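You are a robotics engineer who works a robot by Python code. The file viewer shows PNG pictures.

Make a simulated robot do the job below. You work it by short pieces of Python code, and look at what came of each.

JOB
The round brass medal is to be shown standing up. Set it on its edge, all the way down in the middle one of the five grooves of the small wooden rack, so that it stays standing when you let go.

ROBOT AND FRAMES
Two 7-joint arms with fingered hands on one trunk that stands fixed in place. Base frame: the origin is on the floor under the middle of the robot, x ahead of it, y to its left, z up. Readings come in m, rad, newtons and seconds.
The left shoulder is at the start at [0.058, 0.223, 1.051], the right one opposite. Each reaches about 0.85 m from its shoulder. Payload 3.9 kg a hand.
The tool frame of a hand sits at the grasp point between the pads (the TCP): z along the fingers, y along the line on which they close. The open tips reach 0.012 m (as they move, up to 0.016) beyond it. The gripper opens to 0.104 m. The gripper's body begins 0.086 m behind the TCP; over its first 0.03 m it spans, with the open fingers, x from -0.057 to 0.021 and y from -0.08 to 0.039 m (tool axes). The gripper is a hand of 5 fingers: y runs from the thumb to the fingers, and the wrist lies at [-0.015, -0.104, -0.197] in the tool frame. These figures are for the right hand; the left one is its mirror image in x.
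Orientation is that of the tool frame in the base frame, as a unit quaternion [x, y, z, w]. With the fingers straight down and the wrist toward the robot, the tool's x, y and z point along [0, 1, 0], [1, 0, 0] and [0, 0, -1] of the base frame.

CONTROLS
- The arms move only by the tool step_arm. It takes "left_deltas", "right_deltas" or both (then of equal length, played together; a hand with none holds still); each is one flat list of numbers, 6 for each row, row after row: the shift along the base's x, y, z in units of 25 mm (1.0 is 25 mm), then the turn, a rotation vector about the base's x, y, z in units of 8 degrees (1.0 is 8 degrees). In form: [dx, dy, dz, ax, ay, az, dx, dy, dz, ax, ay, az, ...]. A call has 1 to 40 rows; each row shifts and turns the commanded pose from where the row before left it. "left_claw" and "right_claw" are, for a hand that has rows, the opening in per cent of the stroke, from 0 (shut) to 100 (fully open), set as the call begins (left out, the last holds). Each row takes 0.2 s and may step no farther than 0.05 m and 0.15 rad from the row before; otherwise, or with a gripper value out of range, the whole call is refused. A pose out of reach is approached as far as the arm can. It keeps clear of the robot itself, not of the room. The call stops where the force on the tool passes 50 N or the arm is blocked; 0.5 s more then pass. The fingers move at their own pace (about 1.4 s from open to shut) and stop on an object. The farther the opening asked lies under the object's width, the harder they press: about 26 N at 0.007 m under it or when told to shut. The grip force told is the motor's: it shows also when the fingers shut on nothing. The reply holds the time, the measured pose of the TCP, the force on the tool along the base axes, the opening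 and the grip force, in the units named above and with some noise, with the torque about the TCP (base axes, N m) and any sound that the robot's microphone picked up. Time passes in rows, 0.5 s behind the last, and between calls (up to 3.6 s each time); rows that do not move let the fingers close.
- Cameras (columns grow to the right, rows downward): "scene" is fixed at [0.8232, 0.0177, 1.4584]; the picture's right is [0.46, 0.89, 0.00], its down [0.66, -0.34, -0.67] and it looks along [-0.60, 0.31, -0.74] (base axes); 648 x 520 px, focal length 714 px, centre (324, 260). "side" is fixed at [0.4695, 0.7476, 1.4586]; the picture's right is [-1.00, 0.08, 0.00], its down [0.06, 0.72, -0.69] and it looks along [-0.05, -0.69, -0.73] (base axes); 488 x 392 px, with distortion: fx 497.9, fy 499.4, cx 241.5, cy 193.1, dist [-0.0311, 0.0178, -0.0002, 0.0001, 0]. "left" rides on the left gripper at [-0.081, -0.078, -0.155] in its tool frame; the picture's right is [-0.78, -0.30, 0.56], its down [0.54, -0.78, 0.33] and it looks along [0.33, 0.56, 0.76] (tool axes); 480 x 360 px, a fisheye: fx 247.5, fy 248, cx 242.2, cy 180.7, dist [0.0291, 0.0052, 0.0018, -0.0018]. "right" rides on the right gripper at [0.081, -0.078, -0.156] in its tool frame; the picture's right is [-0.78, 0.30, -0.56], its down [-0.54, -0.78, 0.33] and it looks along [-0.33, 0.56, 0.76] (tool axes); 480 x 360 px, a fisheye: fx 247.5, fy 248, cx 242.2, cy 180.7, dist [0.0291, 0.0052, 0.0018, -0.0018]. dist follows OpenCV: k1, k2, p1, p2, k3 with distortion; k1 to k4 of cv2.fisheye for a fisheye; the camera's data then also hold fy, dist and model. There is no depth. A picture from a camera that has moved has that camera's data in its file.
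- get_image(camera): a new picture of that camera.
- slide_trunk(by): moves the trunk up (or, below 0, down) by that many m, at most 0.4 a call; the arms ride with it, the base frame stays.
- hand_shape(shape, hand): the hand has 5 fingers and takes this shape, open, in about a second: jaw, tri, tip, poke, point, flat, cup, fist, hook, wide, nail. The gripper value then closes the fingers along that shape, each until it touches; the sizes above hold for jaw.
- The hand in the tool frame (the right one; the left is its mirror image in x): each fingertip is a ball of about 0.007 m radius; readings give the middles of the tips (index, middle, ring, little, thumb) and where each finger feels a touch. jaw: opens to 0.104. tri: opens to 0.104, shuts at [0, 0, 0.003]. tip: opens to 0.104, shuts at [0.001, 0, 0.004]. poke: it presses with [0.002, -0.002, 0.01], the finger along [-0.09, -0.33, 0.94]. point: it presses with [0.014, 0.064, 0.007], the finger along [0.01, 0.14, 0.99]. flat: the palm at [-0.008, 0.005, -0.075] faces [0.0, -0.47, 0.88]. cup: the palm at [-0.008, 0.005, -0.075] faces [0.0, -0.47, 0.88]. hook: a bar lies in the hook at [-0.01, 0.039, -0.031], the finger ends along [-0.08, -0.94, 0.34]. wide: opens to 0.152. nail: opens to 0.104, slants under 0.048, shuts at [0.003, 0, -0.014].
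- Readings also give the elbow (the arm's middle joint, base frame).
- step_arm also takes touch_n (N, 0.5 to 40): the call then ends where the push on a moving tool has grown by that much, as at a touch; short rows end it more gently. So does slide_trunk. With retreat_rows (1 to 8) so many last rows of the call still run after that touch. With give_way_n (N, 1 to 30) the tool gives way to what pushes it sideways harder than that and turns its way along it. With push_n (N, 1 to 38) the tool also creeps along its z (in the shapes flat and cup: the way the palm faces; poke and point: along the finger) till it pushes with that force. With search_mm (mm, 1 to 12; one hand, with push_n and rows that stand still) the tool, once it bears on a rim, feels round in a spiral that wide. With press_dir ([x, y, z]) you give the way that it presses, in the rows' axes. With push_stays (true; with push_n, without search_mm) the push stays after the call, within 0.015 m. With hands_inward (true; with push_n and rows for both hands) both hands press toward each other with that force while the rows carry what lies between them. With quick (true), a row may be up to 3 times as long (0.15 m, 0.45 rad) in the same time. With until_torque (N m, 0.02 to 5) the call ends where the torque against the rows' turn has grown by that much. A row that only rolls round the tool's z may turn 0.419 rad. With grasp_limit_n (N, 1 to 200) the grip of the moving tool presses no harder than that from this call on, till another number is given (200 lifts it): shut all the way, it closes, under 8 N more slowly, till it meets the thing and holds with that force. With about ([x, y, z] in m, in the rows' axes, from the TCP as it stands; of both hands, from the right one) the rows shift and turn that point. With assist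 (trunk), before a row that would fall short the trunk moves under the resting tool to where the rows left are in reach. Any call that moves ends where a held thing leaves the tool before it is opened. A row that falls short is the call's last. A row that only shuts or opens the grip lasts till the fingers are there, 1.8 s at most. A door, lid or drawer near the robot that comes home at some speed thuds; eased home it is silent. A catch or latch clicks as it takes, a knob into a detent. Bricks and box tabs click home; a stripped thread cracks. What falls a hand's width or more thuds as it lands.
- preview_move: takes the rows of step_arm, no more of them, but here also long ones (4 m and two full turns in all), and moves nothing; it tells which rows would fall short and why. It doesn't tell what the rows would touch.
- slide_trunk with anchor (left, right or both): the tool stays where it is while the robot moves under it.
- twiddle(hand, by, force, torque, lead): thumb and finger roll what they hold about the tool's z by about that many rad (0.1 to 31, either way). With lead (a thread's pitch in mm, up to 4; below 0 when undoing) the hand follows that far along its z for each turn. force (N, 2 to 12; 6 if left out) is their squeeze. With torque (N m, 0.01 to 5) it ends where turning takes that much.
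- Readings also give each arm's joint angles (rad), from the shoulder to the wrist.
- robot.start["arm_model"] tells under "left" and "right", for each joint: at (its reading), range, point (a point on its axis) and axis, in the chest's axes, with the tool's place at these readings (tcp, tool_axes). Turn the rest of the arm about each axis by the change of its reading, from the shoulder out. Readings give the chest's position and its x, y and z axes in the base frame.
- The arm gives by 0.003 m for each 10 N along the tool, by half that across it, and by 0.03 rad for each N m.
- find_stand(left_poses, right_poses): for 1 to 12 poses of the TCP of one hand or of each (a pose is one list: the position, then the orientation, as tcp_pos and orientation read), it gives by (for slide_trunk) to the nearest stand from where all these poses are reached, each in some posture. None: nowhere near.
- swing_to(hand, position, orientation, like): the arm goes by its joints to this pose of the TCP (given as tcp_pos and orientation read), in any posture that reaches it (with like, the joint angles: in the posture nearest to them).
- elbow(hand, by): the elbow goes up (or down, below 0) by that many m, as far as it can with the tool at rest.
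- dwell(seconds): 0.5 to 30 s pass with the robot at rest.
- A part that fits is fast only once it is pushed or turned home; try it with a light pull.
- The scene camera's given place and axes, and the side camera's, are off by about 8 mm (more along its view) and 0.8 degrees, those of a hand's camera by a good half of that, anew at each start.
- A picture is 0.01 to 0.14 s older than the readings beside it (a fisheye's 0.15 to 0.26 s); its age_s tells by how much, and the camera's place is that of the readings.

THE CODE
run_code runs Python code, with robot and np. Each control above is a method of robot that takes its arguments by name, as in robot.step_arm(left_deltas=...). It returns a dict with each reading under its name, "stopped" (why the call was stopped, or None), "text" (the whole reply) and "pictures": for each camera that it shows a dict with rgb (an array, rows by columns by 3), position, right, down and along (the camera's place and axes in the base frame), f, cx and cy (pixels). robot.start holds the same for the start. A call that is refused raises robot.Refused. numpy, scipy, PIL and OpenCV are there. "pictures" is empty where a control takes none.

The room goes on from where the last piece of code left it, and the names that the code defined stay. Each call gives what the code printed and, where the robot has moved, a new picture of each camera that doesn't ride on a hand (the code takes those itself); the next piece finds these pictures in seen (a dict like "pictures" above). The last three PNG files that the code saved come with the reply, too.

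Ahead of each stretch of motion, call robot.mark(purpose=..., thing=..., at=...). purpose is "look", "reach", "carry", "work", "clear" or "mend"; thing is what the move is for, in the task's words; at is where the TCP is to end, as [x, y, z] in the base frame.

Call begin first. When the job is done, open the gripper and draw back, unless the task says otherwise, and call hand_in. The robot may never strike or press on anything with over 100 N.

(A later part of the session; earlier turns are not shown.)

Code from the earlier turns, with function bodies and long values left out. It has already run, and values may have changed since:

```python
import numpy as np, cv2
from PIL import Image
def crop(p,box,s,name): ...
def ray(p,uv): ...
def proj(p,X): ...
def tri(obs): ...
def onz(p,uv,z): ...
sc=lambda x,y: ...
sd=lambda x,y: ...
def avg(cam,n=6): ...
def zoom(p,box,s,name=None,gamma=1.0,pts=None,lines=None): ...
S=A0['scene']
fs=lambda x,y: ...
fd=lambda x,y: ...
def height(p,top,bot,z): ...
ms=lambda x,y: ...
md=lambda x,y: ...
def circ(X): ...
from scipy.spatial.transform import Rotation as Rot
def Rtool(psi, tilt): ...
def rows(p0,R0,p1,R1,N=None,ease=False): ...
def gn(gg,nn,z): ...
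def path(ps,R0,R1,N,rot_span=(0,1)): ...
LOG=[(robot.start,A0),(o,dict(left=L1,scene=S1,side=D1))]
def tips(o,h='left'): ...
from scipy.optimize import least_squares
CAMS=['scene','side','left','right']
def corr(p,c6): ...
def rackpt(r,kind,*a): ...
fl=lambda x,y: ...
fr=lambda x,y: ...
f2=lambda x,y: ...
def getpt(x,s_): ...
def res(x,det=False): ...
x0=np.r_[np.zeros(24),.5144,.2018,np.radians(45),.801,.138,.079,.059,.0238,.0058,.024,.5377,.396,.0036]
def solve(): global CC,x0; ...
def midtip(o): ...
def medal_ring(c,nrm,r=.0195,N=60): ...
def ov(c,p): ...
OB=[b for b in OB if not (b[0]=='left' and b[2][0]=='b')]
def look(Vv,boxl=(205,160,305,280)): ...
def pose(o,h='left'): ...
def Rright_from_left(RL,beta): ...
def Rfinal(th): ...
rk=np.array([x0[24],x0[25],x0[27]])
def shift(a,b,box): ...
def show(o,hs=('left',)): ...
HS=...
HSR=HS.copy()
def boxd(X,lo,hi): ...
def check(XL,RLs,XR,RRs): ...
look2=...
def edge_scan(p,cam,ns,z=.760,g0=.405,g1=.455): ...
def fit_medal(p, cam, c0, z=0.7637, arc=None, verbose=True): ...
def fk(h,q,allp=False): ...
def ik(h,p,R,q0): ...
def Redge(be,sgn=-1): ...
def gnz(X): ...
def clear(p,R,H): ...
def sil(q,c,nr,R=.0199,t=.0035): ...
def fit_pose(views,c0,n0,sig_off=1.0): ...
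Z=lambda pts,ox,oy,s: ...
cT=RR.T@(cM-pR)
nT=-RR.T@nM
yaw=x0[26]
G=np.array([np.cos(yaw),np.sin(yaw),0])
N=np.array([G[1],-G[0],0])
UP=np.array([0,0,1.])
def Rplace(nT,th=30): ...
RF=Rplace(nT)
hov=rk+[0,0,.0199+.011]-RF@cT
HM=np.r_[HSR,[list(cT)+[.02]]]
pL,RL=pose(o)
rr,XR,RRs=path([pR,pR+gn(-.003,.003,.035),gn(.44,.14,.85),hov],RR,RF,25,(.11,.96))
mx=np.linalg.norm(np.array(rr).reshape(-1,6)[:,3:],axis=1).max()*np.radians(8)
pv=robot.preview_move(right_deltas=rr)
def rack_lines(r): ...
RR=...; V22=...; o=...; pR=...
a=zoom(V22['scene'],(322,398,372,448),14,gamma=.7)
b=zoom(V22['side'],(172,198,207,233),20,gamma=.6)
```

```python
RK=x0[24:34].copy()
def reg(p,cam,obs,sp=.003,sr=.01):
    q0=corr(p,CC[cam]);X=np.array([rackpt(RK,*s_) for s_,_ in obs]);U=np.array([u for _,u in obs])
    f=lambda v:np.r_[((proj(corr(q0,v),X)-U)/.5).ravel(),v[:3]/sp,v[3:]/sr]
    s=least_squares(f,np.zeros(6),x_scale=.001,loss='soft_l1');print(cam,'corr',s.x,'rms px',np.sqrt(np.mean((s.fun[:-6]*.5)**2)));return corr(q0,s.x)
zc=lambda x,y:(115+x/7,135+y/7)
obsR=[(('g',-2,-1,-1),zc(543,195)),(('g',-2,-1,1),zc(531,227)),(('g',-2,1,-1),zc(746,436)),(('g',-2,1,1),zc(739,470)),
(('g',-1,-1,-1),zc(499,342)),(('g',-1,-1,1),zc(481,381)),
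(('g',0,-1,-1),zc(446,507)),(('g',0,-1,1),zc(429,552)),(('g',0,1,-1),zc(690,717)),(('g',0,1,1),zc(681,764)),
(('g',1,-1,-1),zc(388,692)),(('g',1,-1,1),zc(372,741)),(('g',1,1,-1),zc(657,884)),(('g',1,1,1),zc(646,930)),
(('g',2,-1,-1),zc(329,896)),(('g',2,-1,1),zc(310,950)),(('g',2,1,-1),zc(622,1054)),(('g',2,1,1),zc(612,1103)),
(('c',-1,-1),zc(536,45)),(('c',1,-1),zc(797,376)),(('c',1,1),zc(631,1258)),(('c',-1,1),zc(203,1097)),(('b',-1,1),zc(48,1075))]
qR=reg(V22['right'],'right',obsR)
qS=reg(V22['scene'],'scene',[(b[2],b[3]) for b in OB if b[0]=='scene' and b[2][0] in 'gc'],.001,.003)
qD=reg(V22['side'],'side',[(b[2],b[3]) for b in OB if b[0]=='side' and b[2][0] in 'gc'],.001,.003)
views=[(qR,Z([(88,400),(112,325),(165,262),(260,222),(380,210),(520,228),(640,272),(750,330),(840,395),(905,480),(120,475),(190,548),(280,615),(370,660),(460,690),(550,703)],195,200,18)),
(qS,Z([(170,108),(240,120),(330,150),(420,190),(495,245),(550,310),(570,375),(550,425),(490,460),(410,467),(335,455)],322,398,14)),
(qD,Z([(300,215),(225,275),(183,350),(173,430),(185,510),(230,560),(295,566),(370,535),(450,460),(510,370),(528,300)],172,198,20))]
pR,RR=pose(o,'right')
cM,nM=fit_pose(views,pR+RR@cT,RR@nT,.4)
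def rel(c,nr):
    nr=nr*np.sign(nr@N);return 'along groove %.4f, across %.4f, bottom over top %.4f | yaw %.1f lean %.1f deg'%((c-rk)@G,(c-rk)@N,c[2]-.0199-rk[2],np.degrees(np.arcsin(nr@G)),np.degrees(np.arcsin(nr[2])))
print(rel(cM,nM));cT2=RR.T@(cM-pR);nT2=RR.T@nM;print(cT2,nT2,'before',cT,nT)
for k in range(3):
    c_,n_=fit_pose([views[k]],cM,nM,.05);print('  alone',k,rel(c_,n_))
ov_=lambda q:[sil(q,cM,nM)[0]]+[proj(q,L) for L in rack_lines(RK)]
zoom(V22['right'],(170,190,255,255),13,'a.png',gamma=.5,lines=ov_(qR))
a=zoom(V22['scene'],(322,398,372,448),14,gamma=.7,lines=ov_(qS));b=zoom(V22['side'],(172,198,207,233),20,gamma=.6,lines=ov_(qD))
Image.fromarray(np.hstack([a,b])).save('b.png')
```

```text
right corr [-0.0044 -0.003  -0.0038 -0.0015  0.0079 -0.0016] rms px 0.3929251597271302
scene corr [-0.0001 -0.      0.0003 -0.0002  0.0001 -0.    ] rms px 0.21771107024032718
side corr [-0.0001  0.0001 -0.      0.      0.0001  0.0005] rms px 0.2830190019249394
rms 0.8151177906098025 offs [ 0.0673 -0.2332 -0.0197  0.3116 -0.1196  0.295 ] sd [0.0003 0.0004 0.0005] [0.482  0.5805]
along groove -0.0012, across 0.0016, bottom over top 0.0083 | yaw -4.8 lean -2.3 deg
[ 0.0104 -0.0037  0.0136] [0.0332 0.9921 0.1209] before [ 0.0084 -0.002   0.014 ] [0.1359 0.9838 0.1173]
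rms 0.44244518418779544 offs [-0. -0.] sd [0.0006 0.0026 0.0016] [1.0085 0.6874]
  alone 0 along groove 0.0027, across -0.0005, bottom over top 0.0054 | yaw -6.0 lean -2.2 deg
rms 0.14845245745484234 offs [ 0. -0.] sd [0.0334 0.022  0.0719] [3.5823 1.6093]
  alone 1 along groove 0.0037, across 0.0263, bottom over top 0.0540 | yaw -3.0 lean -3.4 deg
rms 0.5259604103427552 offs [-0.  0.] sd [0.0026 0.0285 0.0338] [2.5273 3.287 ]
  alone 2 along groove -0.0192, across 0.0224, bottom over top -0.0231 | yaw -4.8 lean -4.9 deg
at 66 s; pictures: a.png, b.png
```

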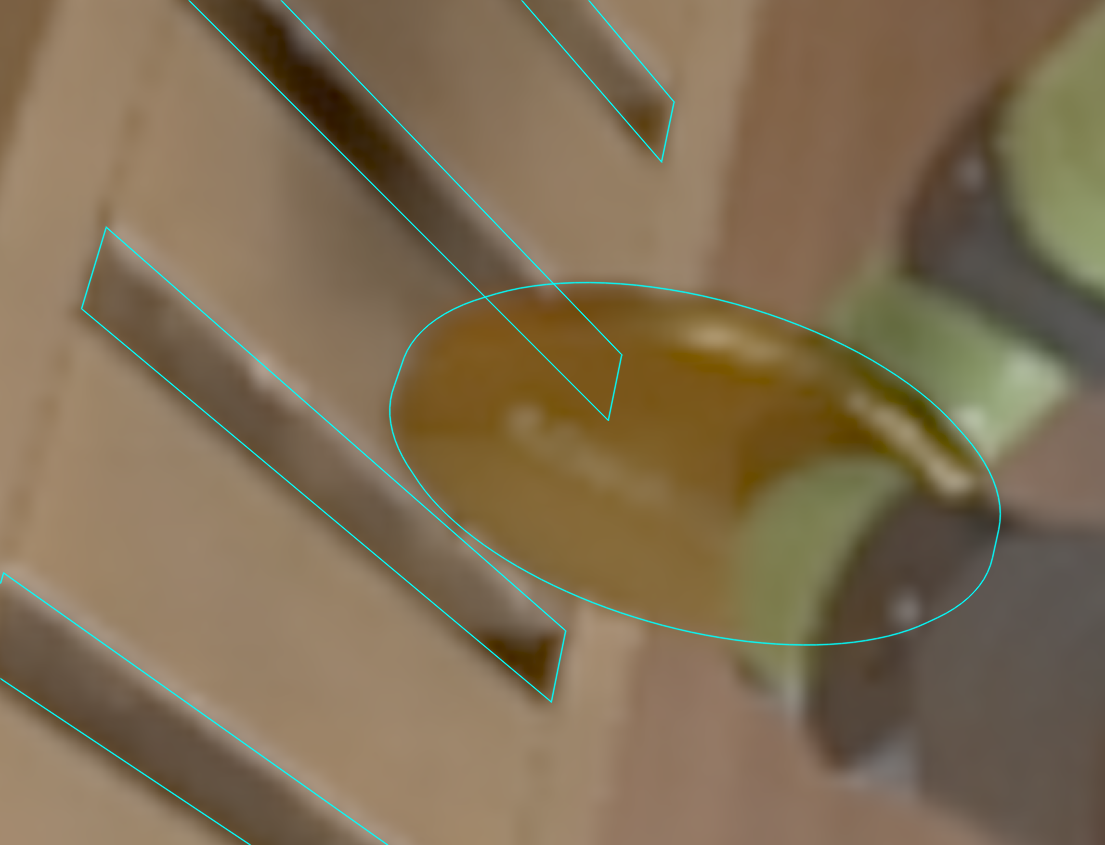

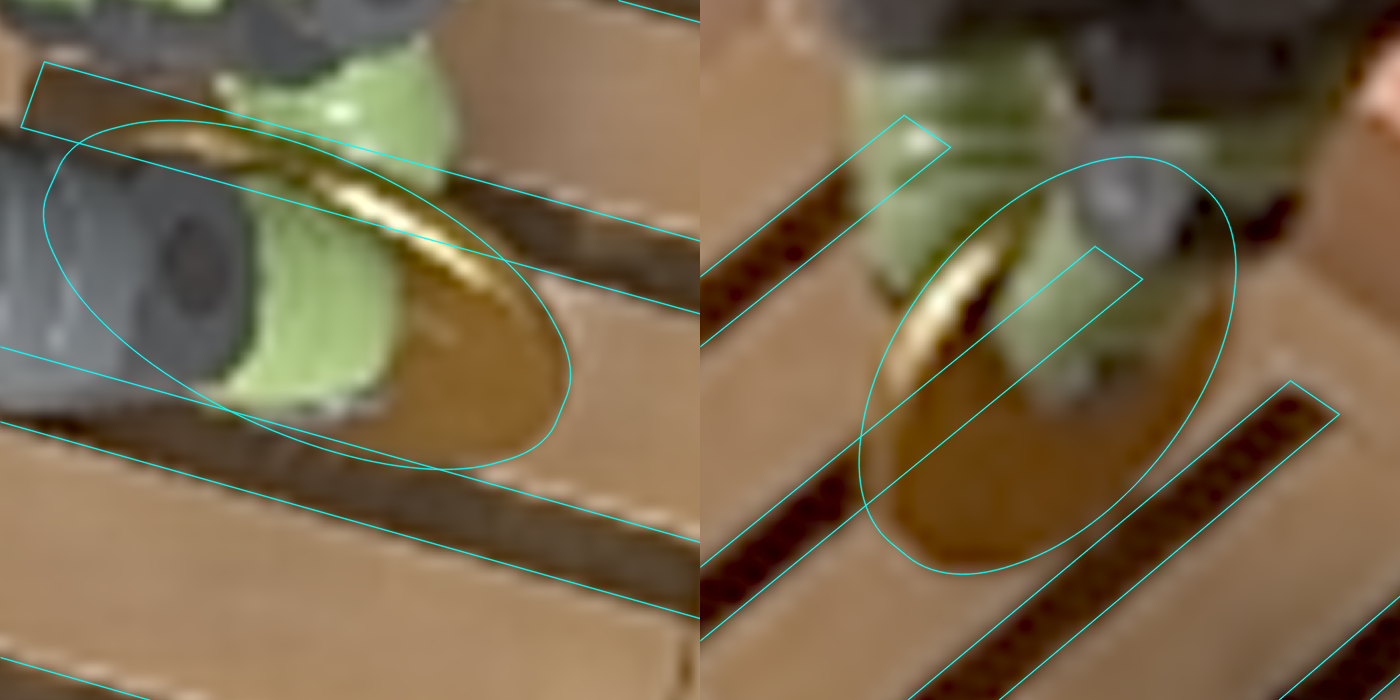

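```python
def align(nr):
    nr=nr*np.sign(nr@N);ax=np.cross(nr,N);return Rot.from_rotvec(ax/np.linalg.norm(ax)*np.arcsin(np.linalg.norm(ax))).as_matrix()
dR=align(nM);cgoal=rk+[0,0,.0199+.0025]
p1=cgoal+dR@(pR-cM);R1=dR@RR
o=robot.step_arm(right_deltas=rows(pR,RR,p1,R1,4,True)+[0]*6,touch_n=3);show(o,('right',))
pR,RR=pose(o,'right');print('aim',p1,'rot err',np.degrees(Rot.from_matrix(RR@R1.T).as_rotvec()))
V23={c:avg(c,8) for c in ['right','scene','side']};LOG.append((o,V23))
cP,nP=pR+RR@cT2,RR@nT2;print('predicted',rel(cP,nP))
zoom(V23['right'],(195,200,255,250),18,'a.png',gamma=.5)
a=zoom(V23['scene'],(322,398,372,448),14,gamma=.7);b=zoom(V23['side'],(172,200,207,235),20,gamma=.6)
Image.fromarray(np.hstack([a,b])).save('b.png')
zoom(V23['right'],(115,135,240,320),7,'c.png',gamma=.55)
```

```text
stopped: None
t: 67.5
right_tcp_pos: [0.5089, 0.1997, 0.8253]
right_orientation: [-0.365, 0.894, 0.159, 0.206]
right_wrist_force: [-0.4, -0.1, 0.2]
right_torque: [0.0, 0.02, 0.03]
right_gripper_width: 0.0
right_finger_force: 10.3
right_shape: tip
right_fingertips: [[0.003, 0.0066, 0.0048], [-0.0091, -0.0031, -0.058], [-0.0249, -0.0038, -0.066], [-0.0374, -0.0057, -0.0695], [0.002, -0.0075, 0.0026]]
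right_touch: [[0.003, 0.002, 0.0036], -, -, -, [0.0031, -0.0016, 0.0023]]
right_joint angles: [1.389, -0.031, -1.185, 1.077, -1.342, 1.147, 1.511]
right joints allow a turn about the tool's z of: [1.396, -1.222]
right index [0.5034 0.2045 0.8206] thumb [0.5136 0.1945 0.8211] mid [0.5085 0.1995 0.8208]
aim [0.5101 0.1995 0.8248] rot err [ 0.2766  0.7141 -0.349 ]
predicted along groove -0.0008, across -0.0012, bottom over top 0.0030 | yaw -0.4 lean -0.7 deg
at 68 s; pictures: scene, side, a.png, b.png, c.png
```

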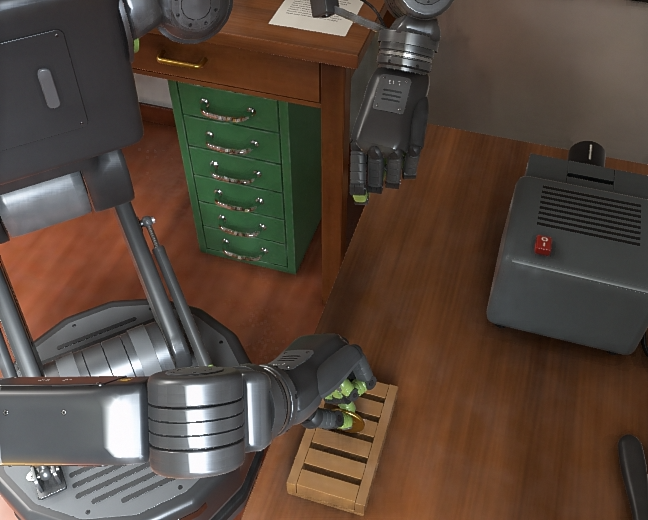

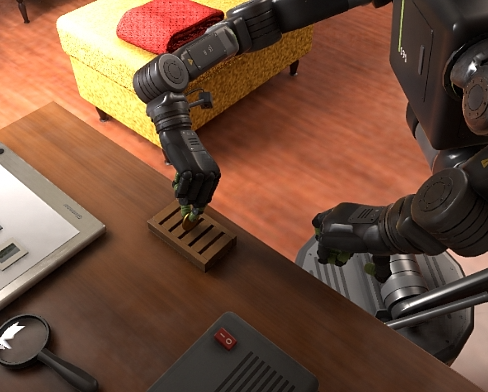

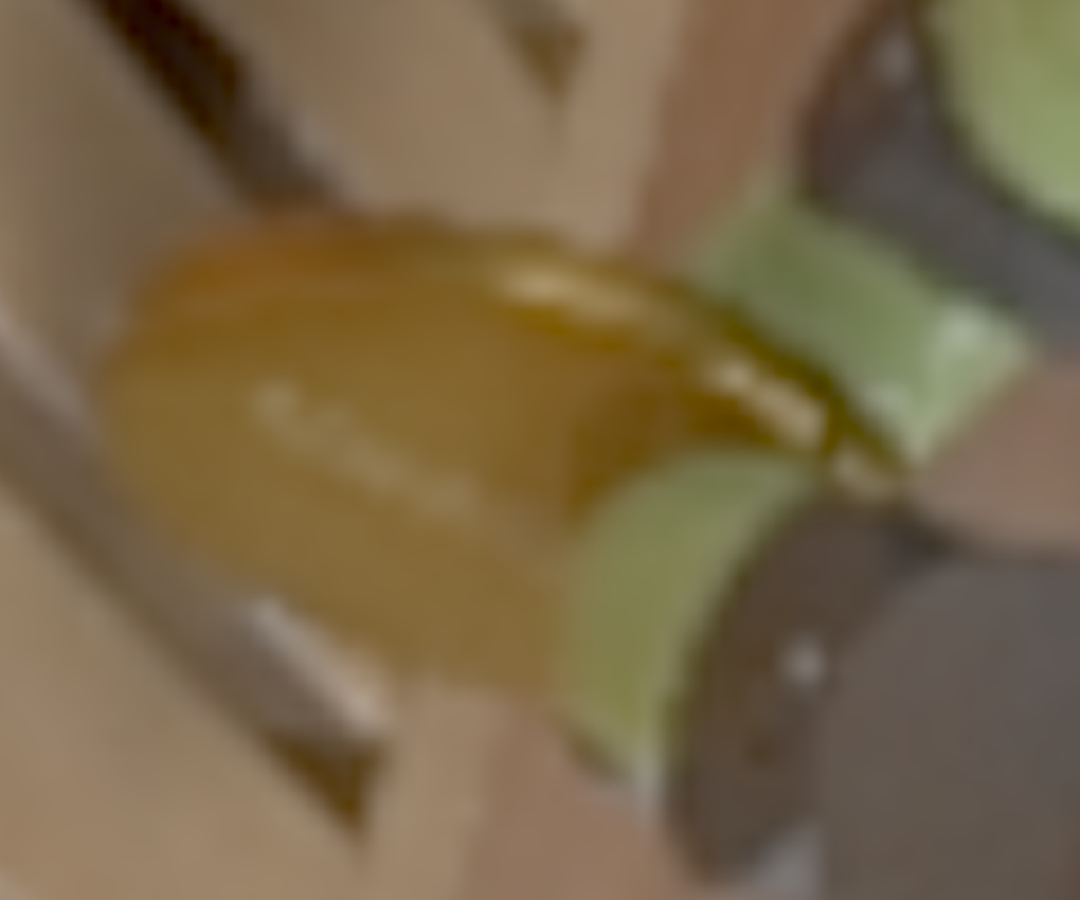

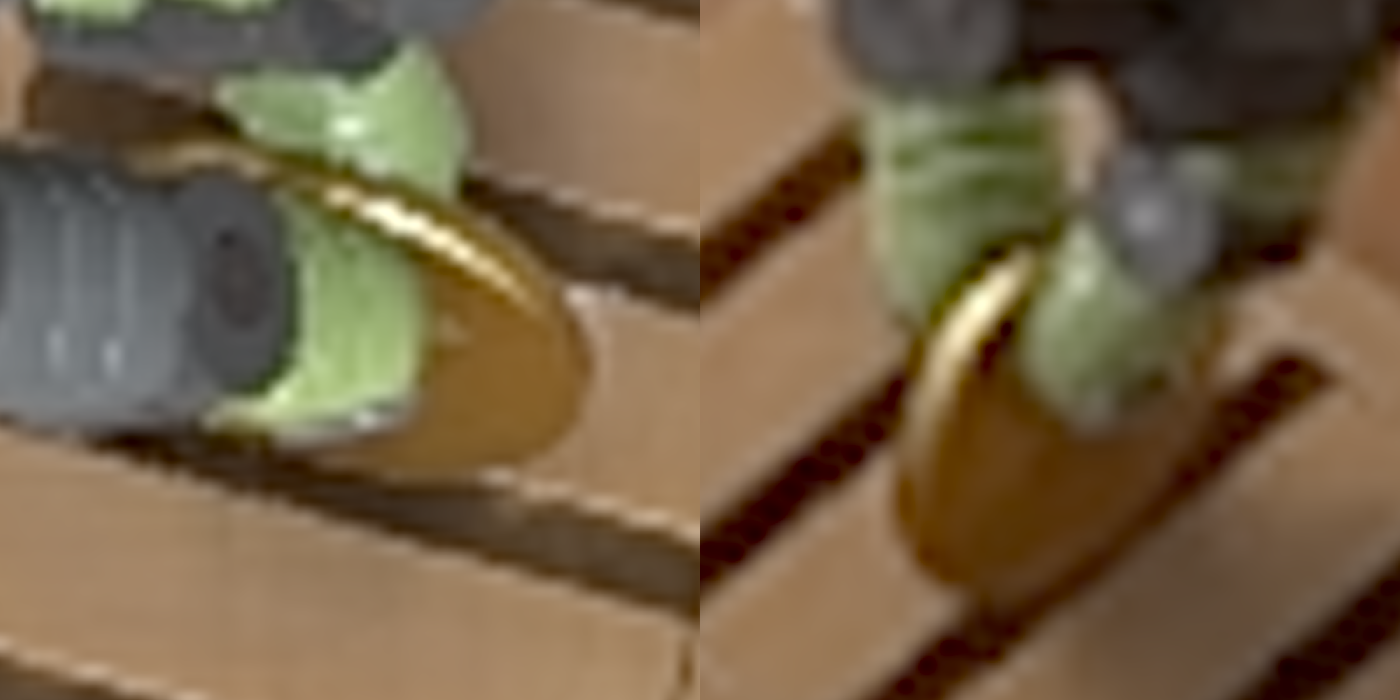

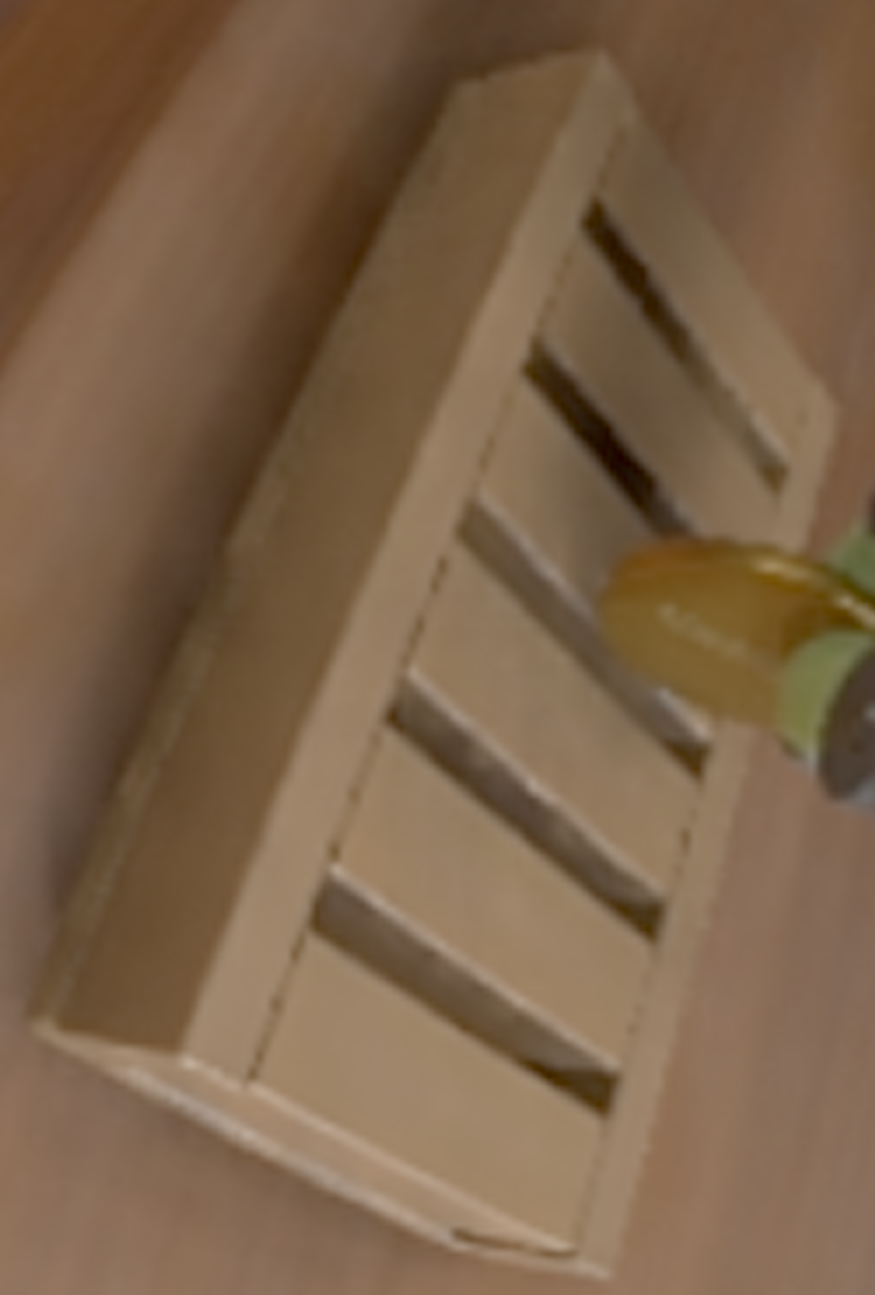

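```python
obsR=[(('g',-2,-1,-1),zc(598,195)),(('g',-2,-1,1),zc(581,226)),(('g',-2,1,-1),zc(790,465)),(('g',-2,1,1),zc(779,497)),
(('g',-1,-1,-1),zc(541,334)),(('g',-1,-1,1),zc(522,372)),
(('g',0,-1,-1),zc(478,490)),(('g',0,-1,1),zc(456,532)),(('g',0,1,-1),zc(713,738)),(('g',0,1,1),zc(700,784)),
(('g',1,-1,-1),zc(409,667)),(('g',1,-1,1),zc(386,718)),(('g',1,1,-1),zc(668,901)),(('g',1,1,1),zc(654,949)),
(('g',2,-1,-1),zc(332,866)),(('g',2,-1,1),zc(309,924)),(('g',2,1,-1),zc(620,1070)),(('g',2,1,1),zc(607,1120)),
(('c',-1,-1),zc(602,47)),(('c',1,-1),zc(840,408)),(('c',1,1),zc(611,1280)),(('c',-1,1),zc(184,1058)),(('b',-1,1),zc(29,1027))]
qR=reg(V23['right'],'right',obsR)
views=[(qR,Z([(92,400),(112,325),(165,258),(260,216),(380,210),(520,228),(640,272),(750,330),(840,395),(905,480),(120,478),(190,550),(280,613),(370,660),(460,690),(550,705)],195,200,18)),
(qS,Z([(190,130),(260,138),(350,163),(440,198),(515,245),(570,305),(593,370),(575,425),(515,465),(430,480),(355,470)],322,398,14)),
(qD,Z([(335,235),(255,290),(210,370),(194,460),(205,545),(255,597),(320,600),(400,555),(470,470),(522,370),(530,310)],172,200,20))]
cM,nM=fit_pose(views,cP,nP,.4);print(rel(cM,nM))
for pair in [(0,1),(0,2),(1,2)]:
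    c_,n_=fit_pose([views[k] for k in pair],cM,nM,.3);print('  pair',pair,rel(c_,n_))
zoom(V23['right'],(170,190,255,255),13,'a.png',gamma=.5,lines=ov_(qR))
a=zoom(V23['scene'],(322,398,372,448),14,gamma=.7,lines=ov_(qS));b=zoom(V23['side'],(172,200,207,235),20,gamma=.6,lines=ov_(qD))
Image.fromarray(np.hstack([a,b])).save('b.png')
```

```text
right corr [-0.0057 -0.0013 -0.0046 -0.0027  0.0102 -0.0035] rms px 0.3676074617730836
rms 0.7547324056379173 offs [-0.0389 -0.3266  0.2422  0.247  -0.1223 -0.1265] sd [0.0004 0.0005 0.0005] [0.4383 0.5618]
along groove 0.0001, across -0.0006, bottom over top 0.0030 | yaw -1.0 lean -1.2 deg
rms 0.6752137666736525 offs [ 0.0348 -0.1767  0.0941  0.2751] sd [0.0003 0.0004 0.0005] [0.4679 0.6173]
  pair (0, 1) along groove -0.0000, across -0.0004, bottom over top 0.0032 | yaw -1.0 lean -1.2 deg
rms 0.7377632078761798 offs [-0.0153 -0.0937 -0.1762  0.0127] sd [0.0003 0.0006 0.0004] [0.5055 0.6087]
  pair (0, 2) along groove 0.0005, across -0.0006, bottom over top 0.0028 | yaw -1.2 lean -1.6 deg
rms 0.8023820055591784 offs [ 0.0457  0.0297  0.0719 -0.0687] sd [0.0004 0.0004 0.0007] [0.6076 1.0221]
  pair (1, 2) along groove -0.0003, across -0.0009, bottom over top 0.0027 | yaw -0.7 lean -0.5 deg
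at 68 s; pictures: a.png, b.png
```

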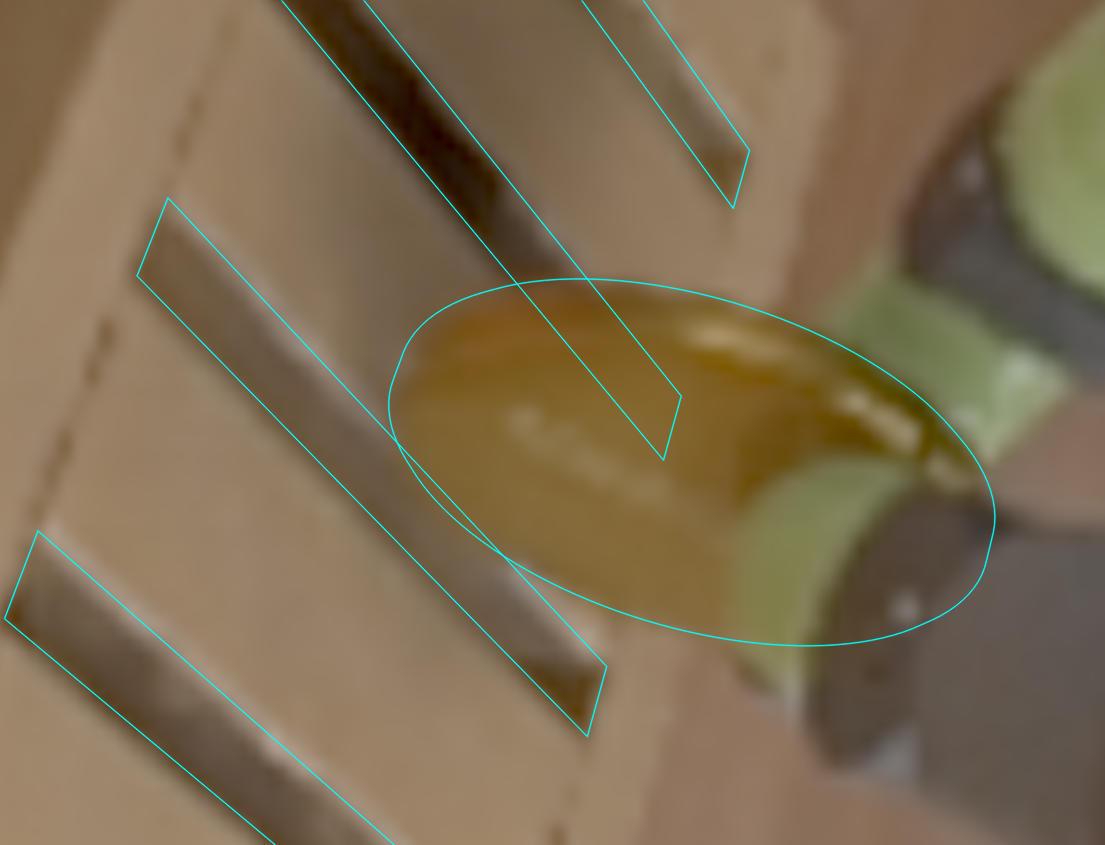

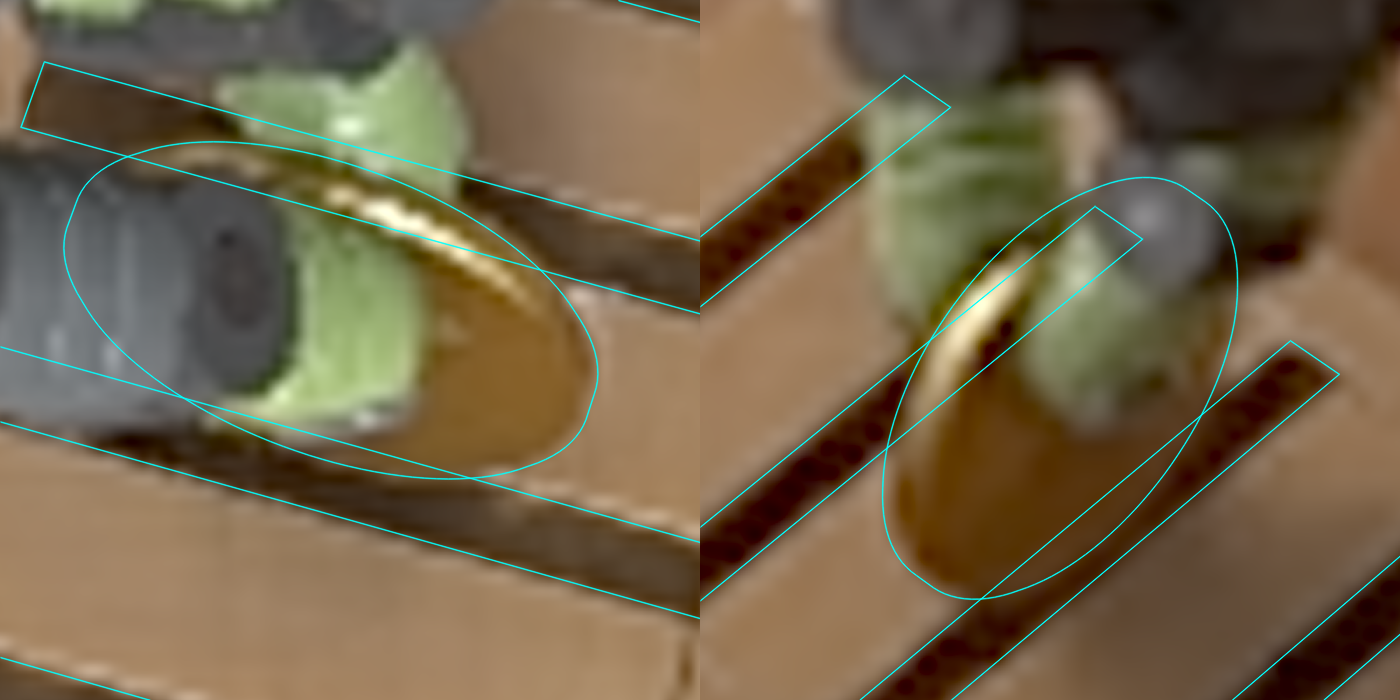

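```python
z0=pose(o,'right')[0][2]
r=rows([0,0,0],RR,.0009*N+[0,0,-.001],RR,1)+rows([0,0,0],RR,[0,0,-.006],RR,3)+rows([0,0,0],RR,[0,0,-.012],RR,4)+rows([0,0,0],RR,[0,0,-.0075],RR,5)
o=robot.step_arm(right_deltas=r,touch_n=2.5);show(o,('right',))
pR,RR=pose(o,'right');print('went down',z0-pR[2])
V24={c:avg(c,6) for c in CAMS};LOG.append((o,V24))
cP,nP=pR+RR@cT2,RR@nT2;print('predicted',rel(cP,nP))
zoom(V24['right'],(170,185,265,265),11,'a.png',gamma=.5)
a=zoom(V24['scene'],(305,385,395,475),8,gamma=.7,lines=[proj(qS,L) for L in rack_lines(RK)]);b=zoom(V24['side'],(160,200,220,260),12,gamma=.6,lines=[proj(qD,L) for L in rack_lines(RK)])
Image.fromarray(np.hstack([a,b])).save('b.png')
```

```text
stopped: stopped in row 13 (right hand): the force on the tool changed by as much as was asked; the commanded pose now lies on the row's line, as far along as the tool got
t: 70.7
right_tcp_pos: [0.5105, 0.1988, 0.8028]
right_orientation: [-0.366, 0.893, 0.156, 0.21]
right_wrist_force: [0.0, 0.0, 1.2]
right_torque: [-0.01, 0.04, -0.01]
right_gripper_width: 0.0
right_finger_force: 10.1
right_shape: tip
right_fingertips: [[0.003, 0.0066, 0.0048], [-0.0091, -0.0031, -0.058], [-0.0249, -0.0038, -0.066], [-0.0374, -0.0057, -0.0695], [0.002, -0.0075, 0.0026]]
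right_touch: [[0.0026, 0.0017, 0.0038], -, -, -, [0.0013, -0.0032, 0.0033]]
right_joint angles: [1.386, -0.024, -1.253, 1.056, -1.295, 1.098, 1.464]
right joints allow a turn about the tool's z of: [1.396, -1.222]
stopped in row 13 (right hand): the force on the tool changed by as much as was asked; the commanded pose now lies on the row's line, as far along as the tool got
right index [0.5051 0.2036 0.798 ] thumb [0.5153 0.1936 0.7986] mid [0.5102 0.1986 0.7983]
went down 0.022500000000000075
predicted along groove -0.0003, across 0.0007, bottom over top -0.0195 | yaw -0.3 lean -0.2 deg
at 71 s; pictures: scene, side, a.png, b.png
```

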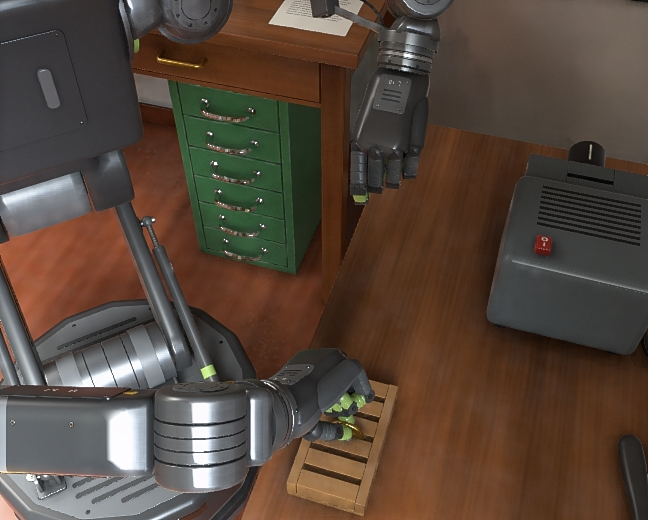

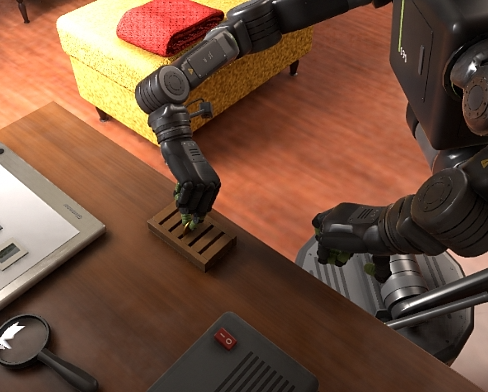

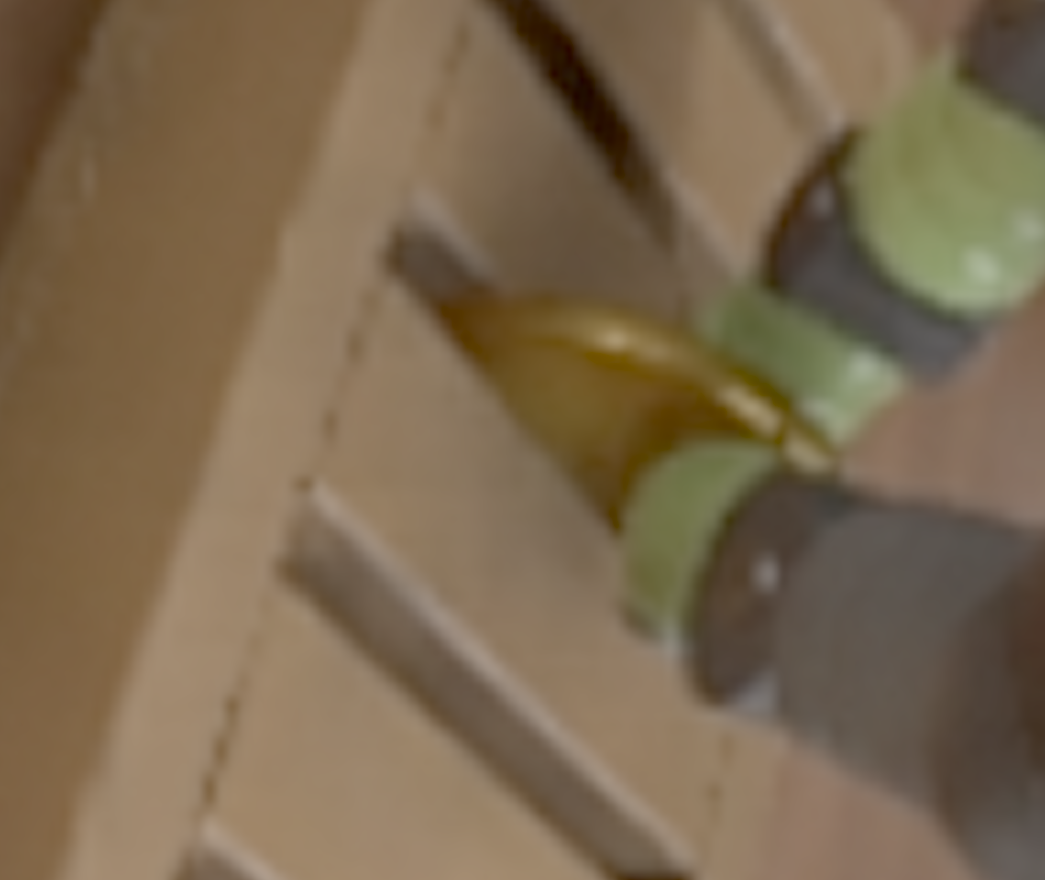

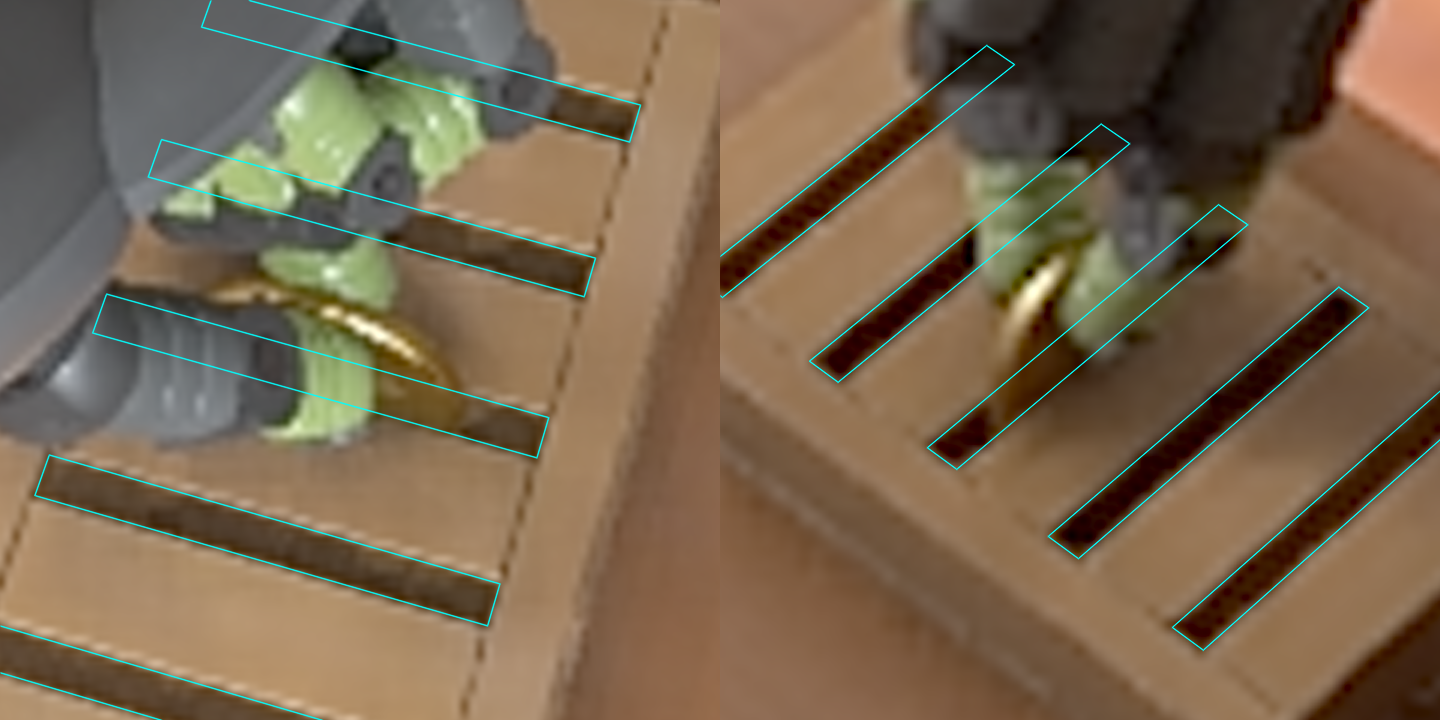

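```python
pR,RR=pose(o,'right')
away=pR+gn(-.07,.06,.125)
rr,XR,RRs=path([pR,pR+gn(-.006,.002,.04),away],RR,RR,10)
pv=robot.preview_move(right_deltas=rr);print(pv['text'].split('\n')[0])
if 'every row is in reach' in pv['text']:
    robot.mark(purpose="clear",thing="round brass medal",at=[float(v) for v in away])
    o=robot.step_arm(right_deltas=[0]*18+rr,right_claw=35);show(o,('right',))
    V25={c:avg(c,6) for c in CAMS};LOG.append((o,V25))
    cS=rk+[0,0,.0003]
    a=zoom(V25['scene'],(280,360,405,520),6,gamma=.7);b=zoom(V25['side'],(140,190,245,286),10,gamma=.6)
    Image.fromarray(np.hstack([a,b])).save('a.png')
    a=zoom(V25['scene'],(318,405,368,455),14,gamma=.7);b=zoom(V25['side'],(172,208,207,243),20,gamma=.6)
    Image.fromarray(np.hstack([a,b])).save('b.png')
    zoom(V25['right'],(0,0,480,360),2,'c.png',gamma=.7)
    print('projector shift px',shift(S,V25['scene'],(570,135,645,255)),'rack',shift(S,V25['scene'],(285,455,375,518)))
```

```text
every row is in reach
stopped: None
t: 74.9
right_tcp_pos: [0.505, 0.1072, 0.928]
right_orientation: [-0.366, 0.893, 0.156, 0.21]
right_wrist_force: [-0.2, 0.3, 0.0]
right_torque: [0.03, -0.01, -0.01]
right_gripper_width: 0.0347
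right_finger_force: 0.0
right_shape: tip
right_fingertips: [[0.0015, 0.0252, 0.005], [-0.009, -0.0028, -0.0465], [-0.0251, -0.0069, -0.0557], [-0.0369, -0.0084, -0.0622], [0.0005, -0.0263, 0.0031]]
right_joint angles: [1.546, 0.234, -1.147, 1.356, -1.185, 1.25, 1.651]
right joints allow a turn about the tool's z of: [1.396, -6.283]
right index [0.4872 0.1257 0.9261] thumb [0.5244 0.0903 0.9218] mid [0.5058 0.108  0.9239]
projector shift px [0.0388 0.0402] rack [ 0.0191 -0.0131]
at 75 s; pictures: scene, side, a.png, b.png, c.png
```

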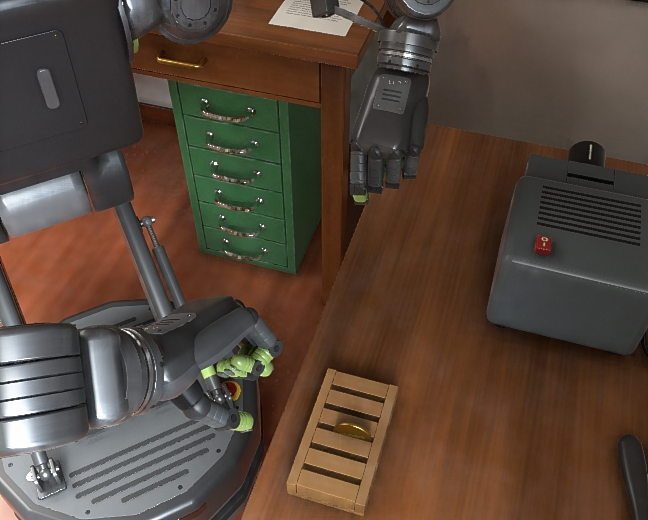

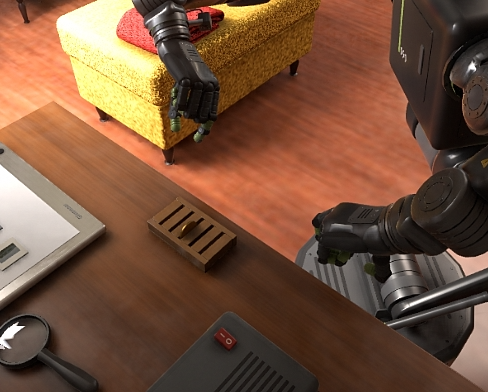

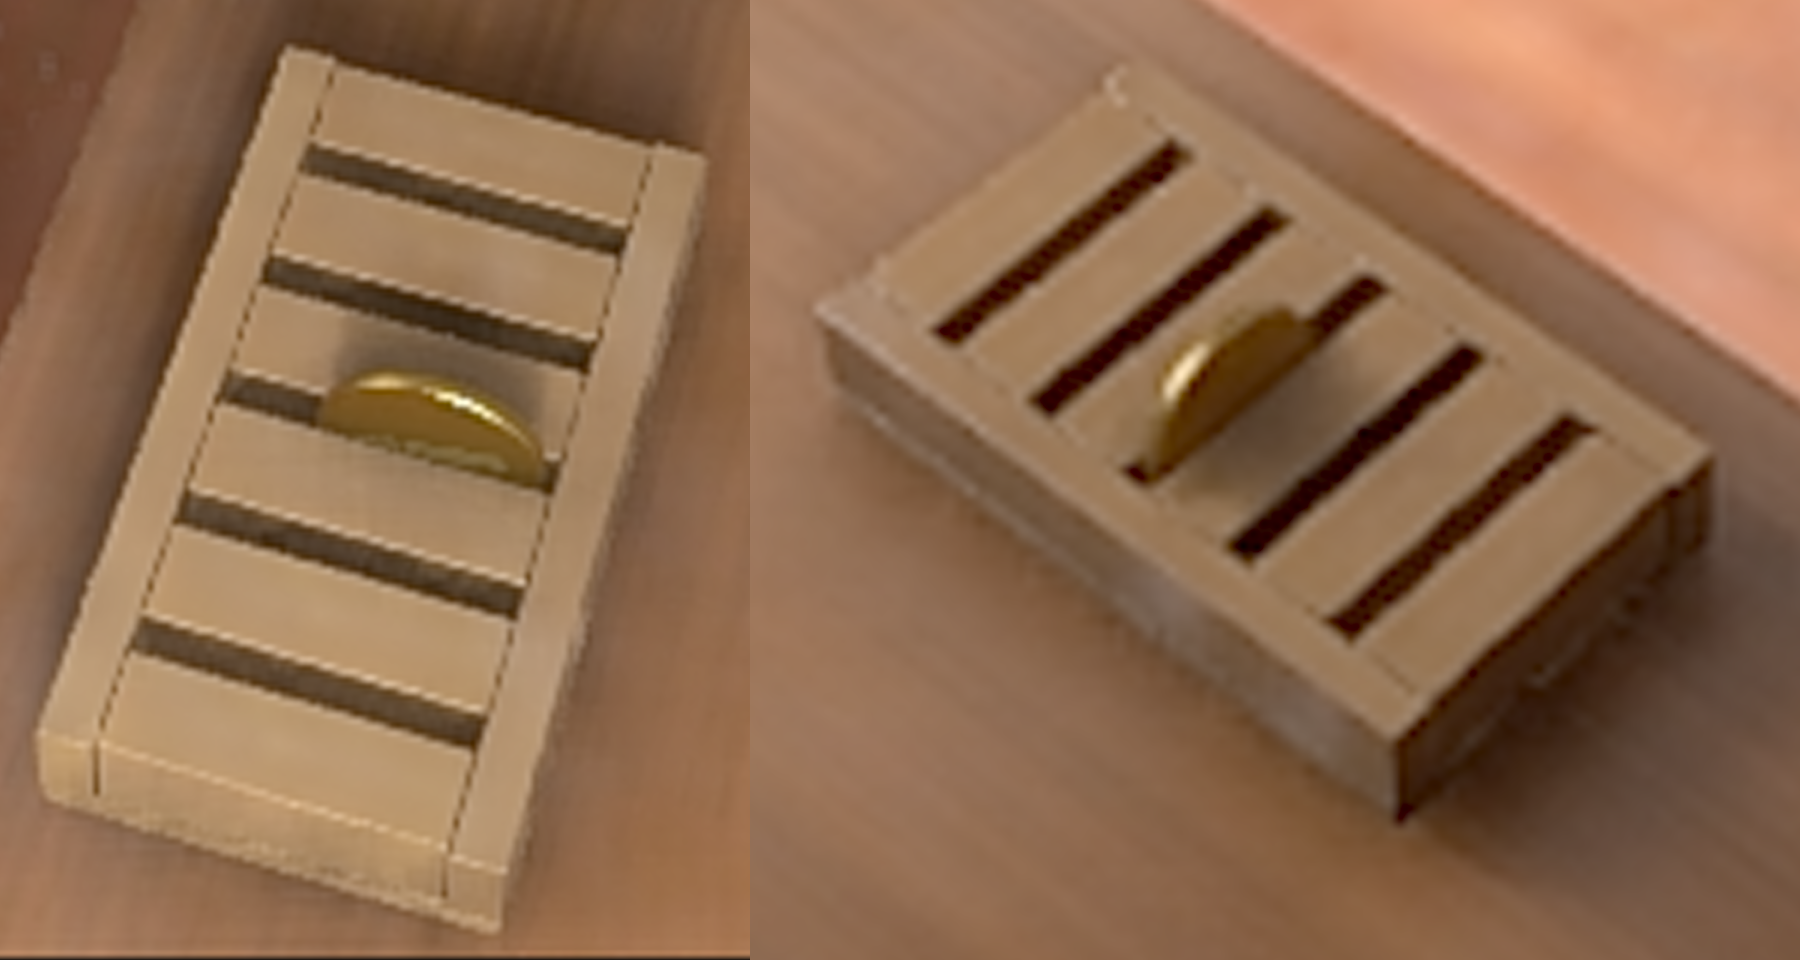

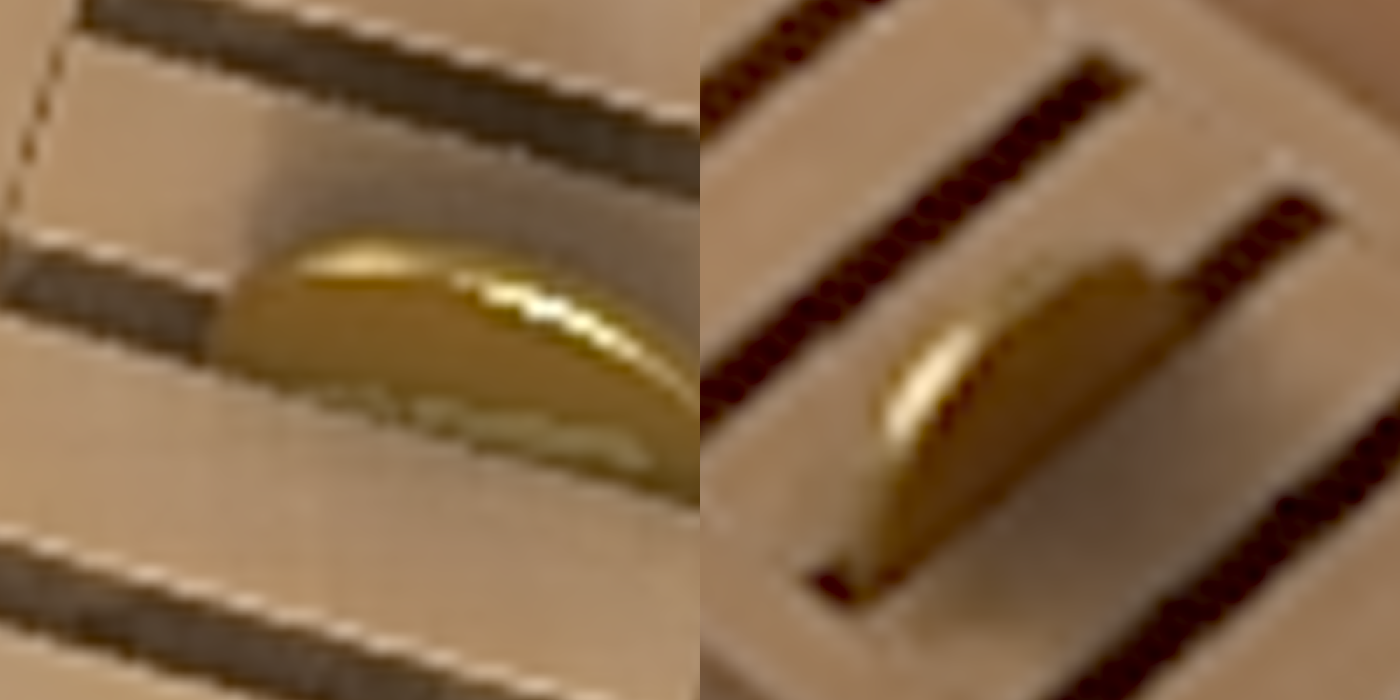

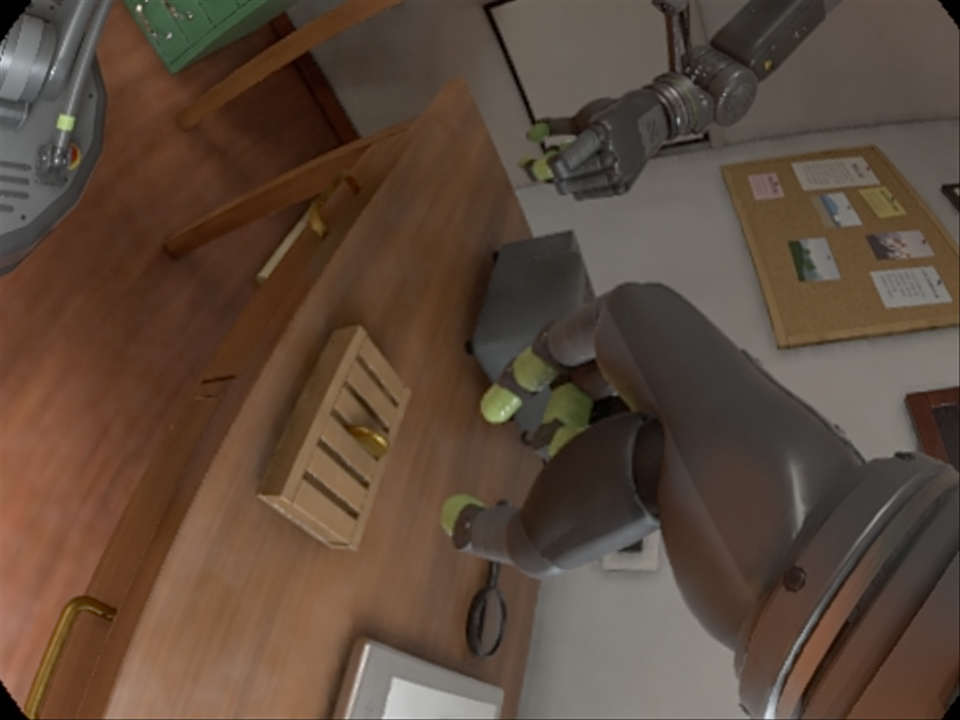

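```python
views=[(qS,Z([(320,415),(335,388),(360,373),(395,370),(440,380),(490,400),(525,428),(545,460)],280,360,6)),
(qD,Z([(160,560),(160,480),(185,400),(240,325),(320,262),(400,243),(455,258),(490,295)],172,208,20))]
cM,nM=fit_pose(views,rk+.007*G,N,.3);print(rel(cM,nM))
V26={c:avg(c,5) for c in ['scene','side']}
print('medal shift px',shift(V25['scene'],V26['scene'],(332,418,374,443)))
print('switch',shift(S,V26['scene'],(530,230,557,260)))
a=zoom(V26['scene'],(280,360,405,520),5,gamma=.7);b=zoom(V26['side'],(140,190,240,290),8,gamma=.6)
Image.fromarray(np.hstack([a,b])).save('a.png')
```

```text
rms 0.7664179128939305 offs [-0.0641 -0.0487 -0.1108  0.0782] sd [0.0007 0.0005 0.0007] [2.7477 1.0366]
along groove 0.0075, across -0.0007, bottom over top -0.0197 | yaw -0.1 lean -2.7 deg
medal shift px [-0.003   0.0014]
switch [-0.11   -0.0577]
at 75 s; pictures: a.png
```

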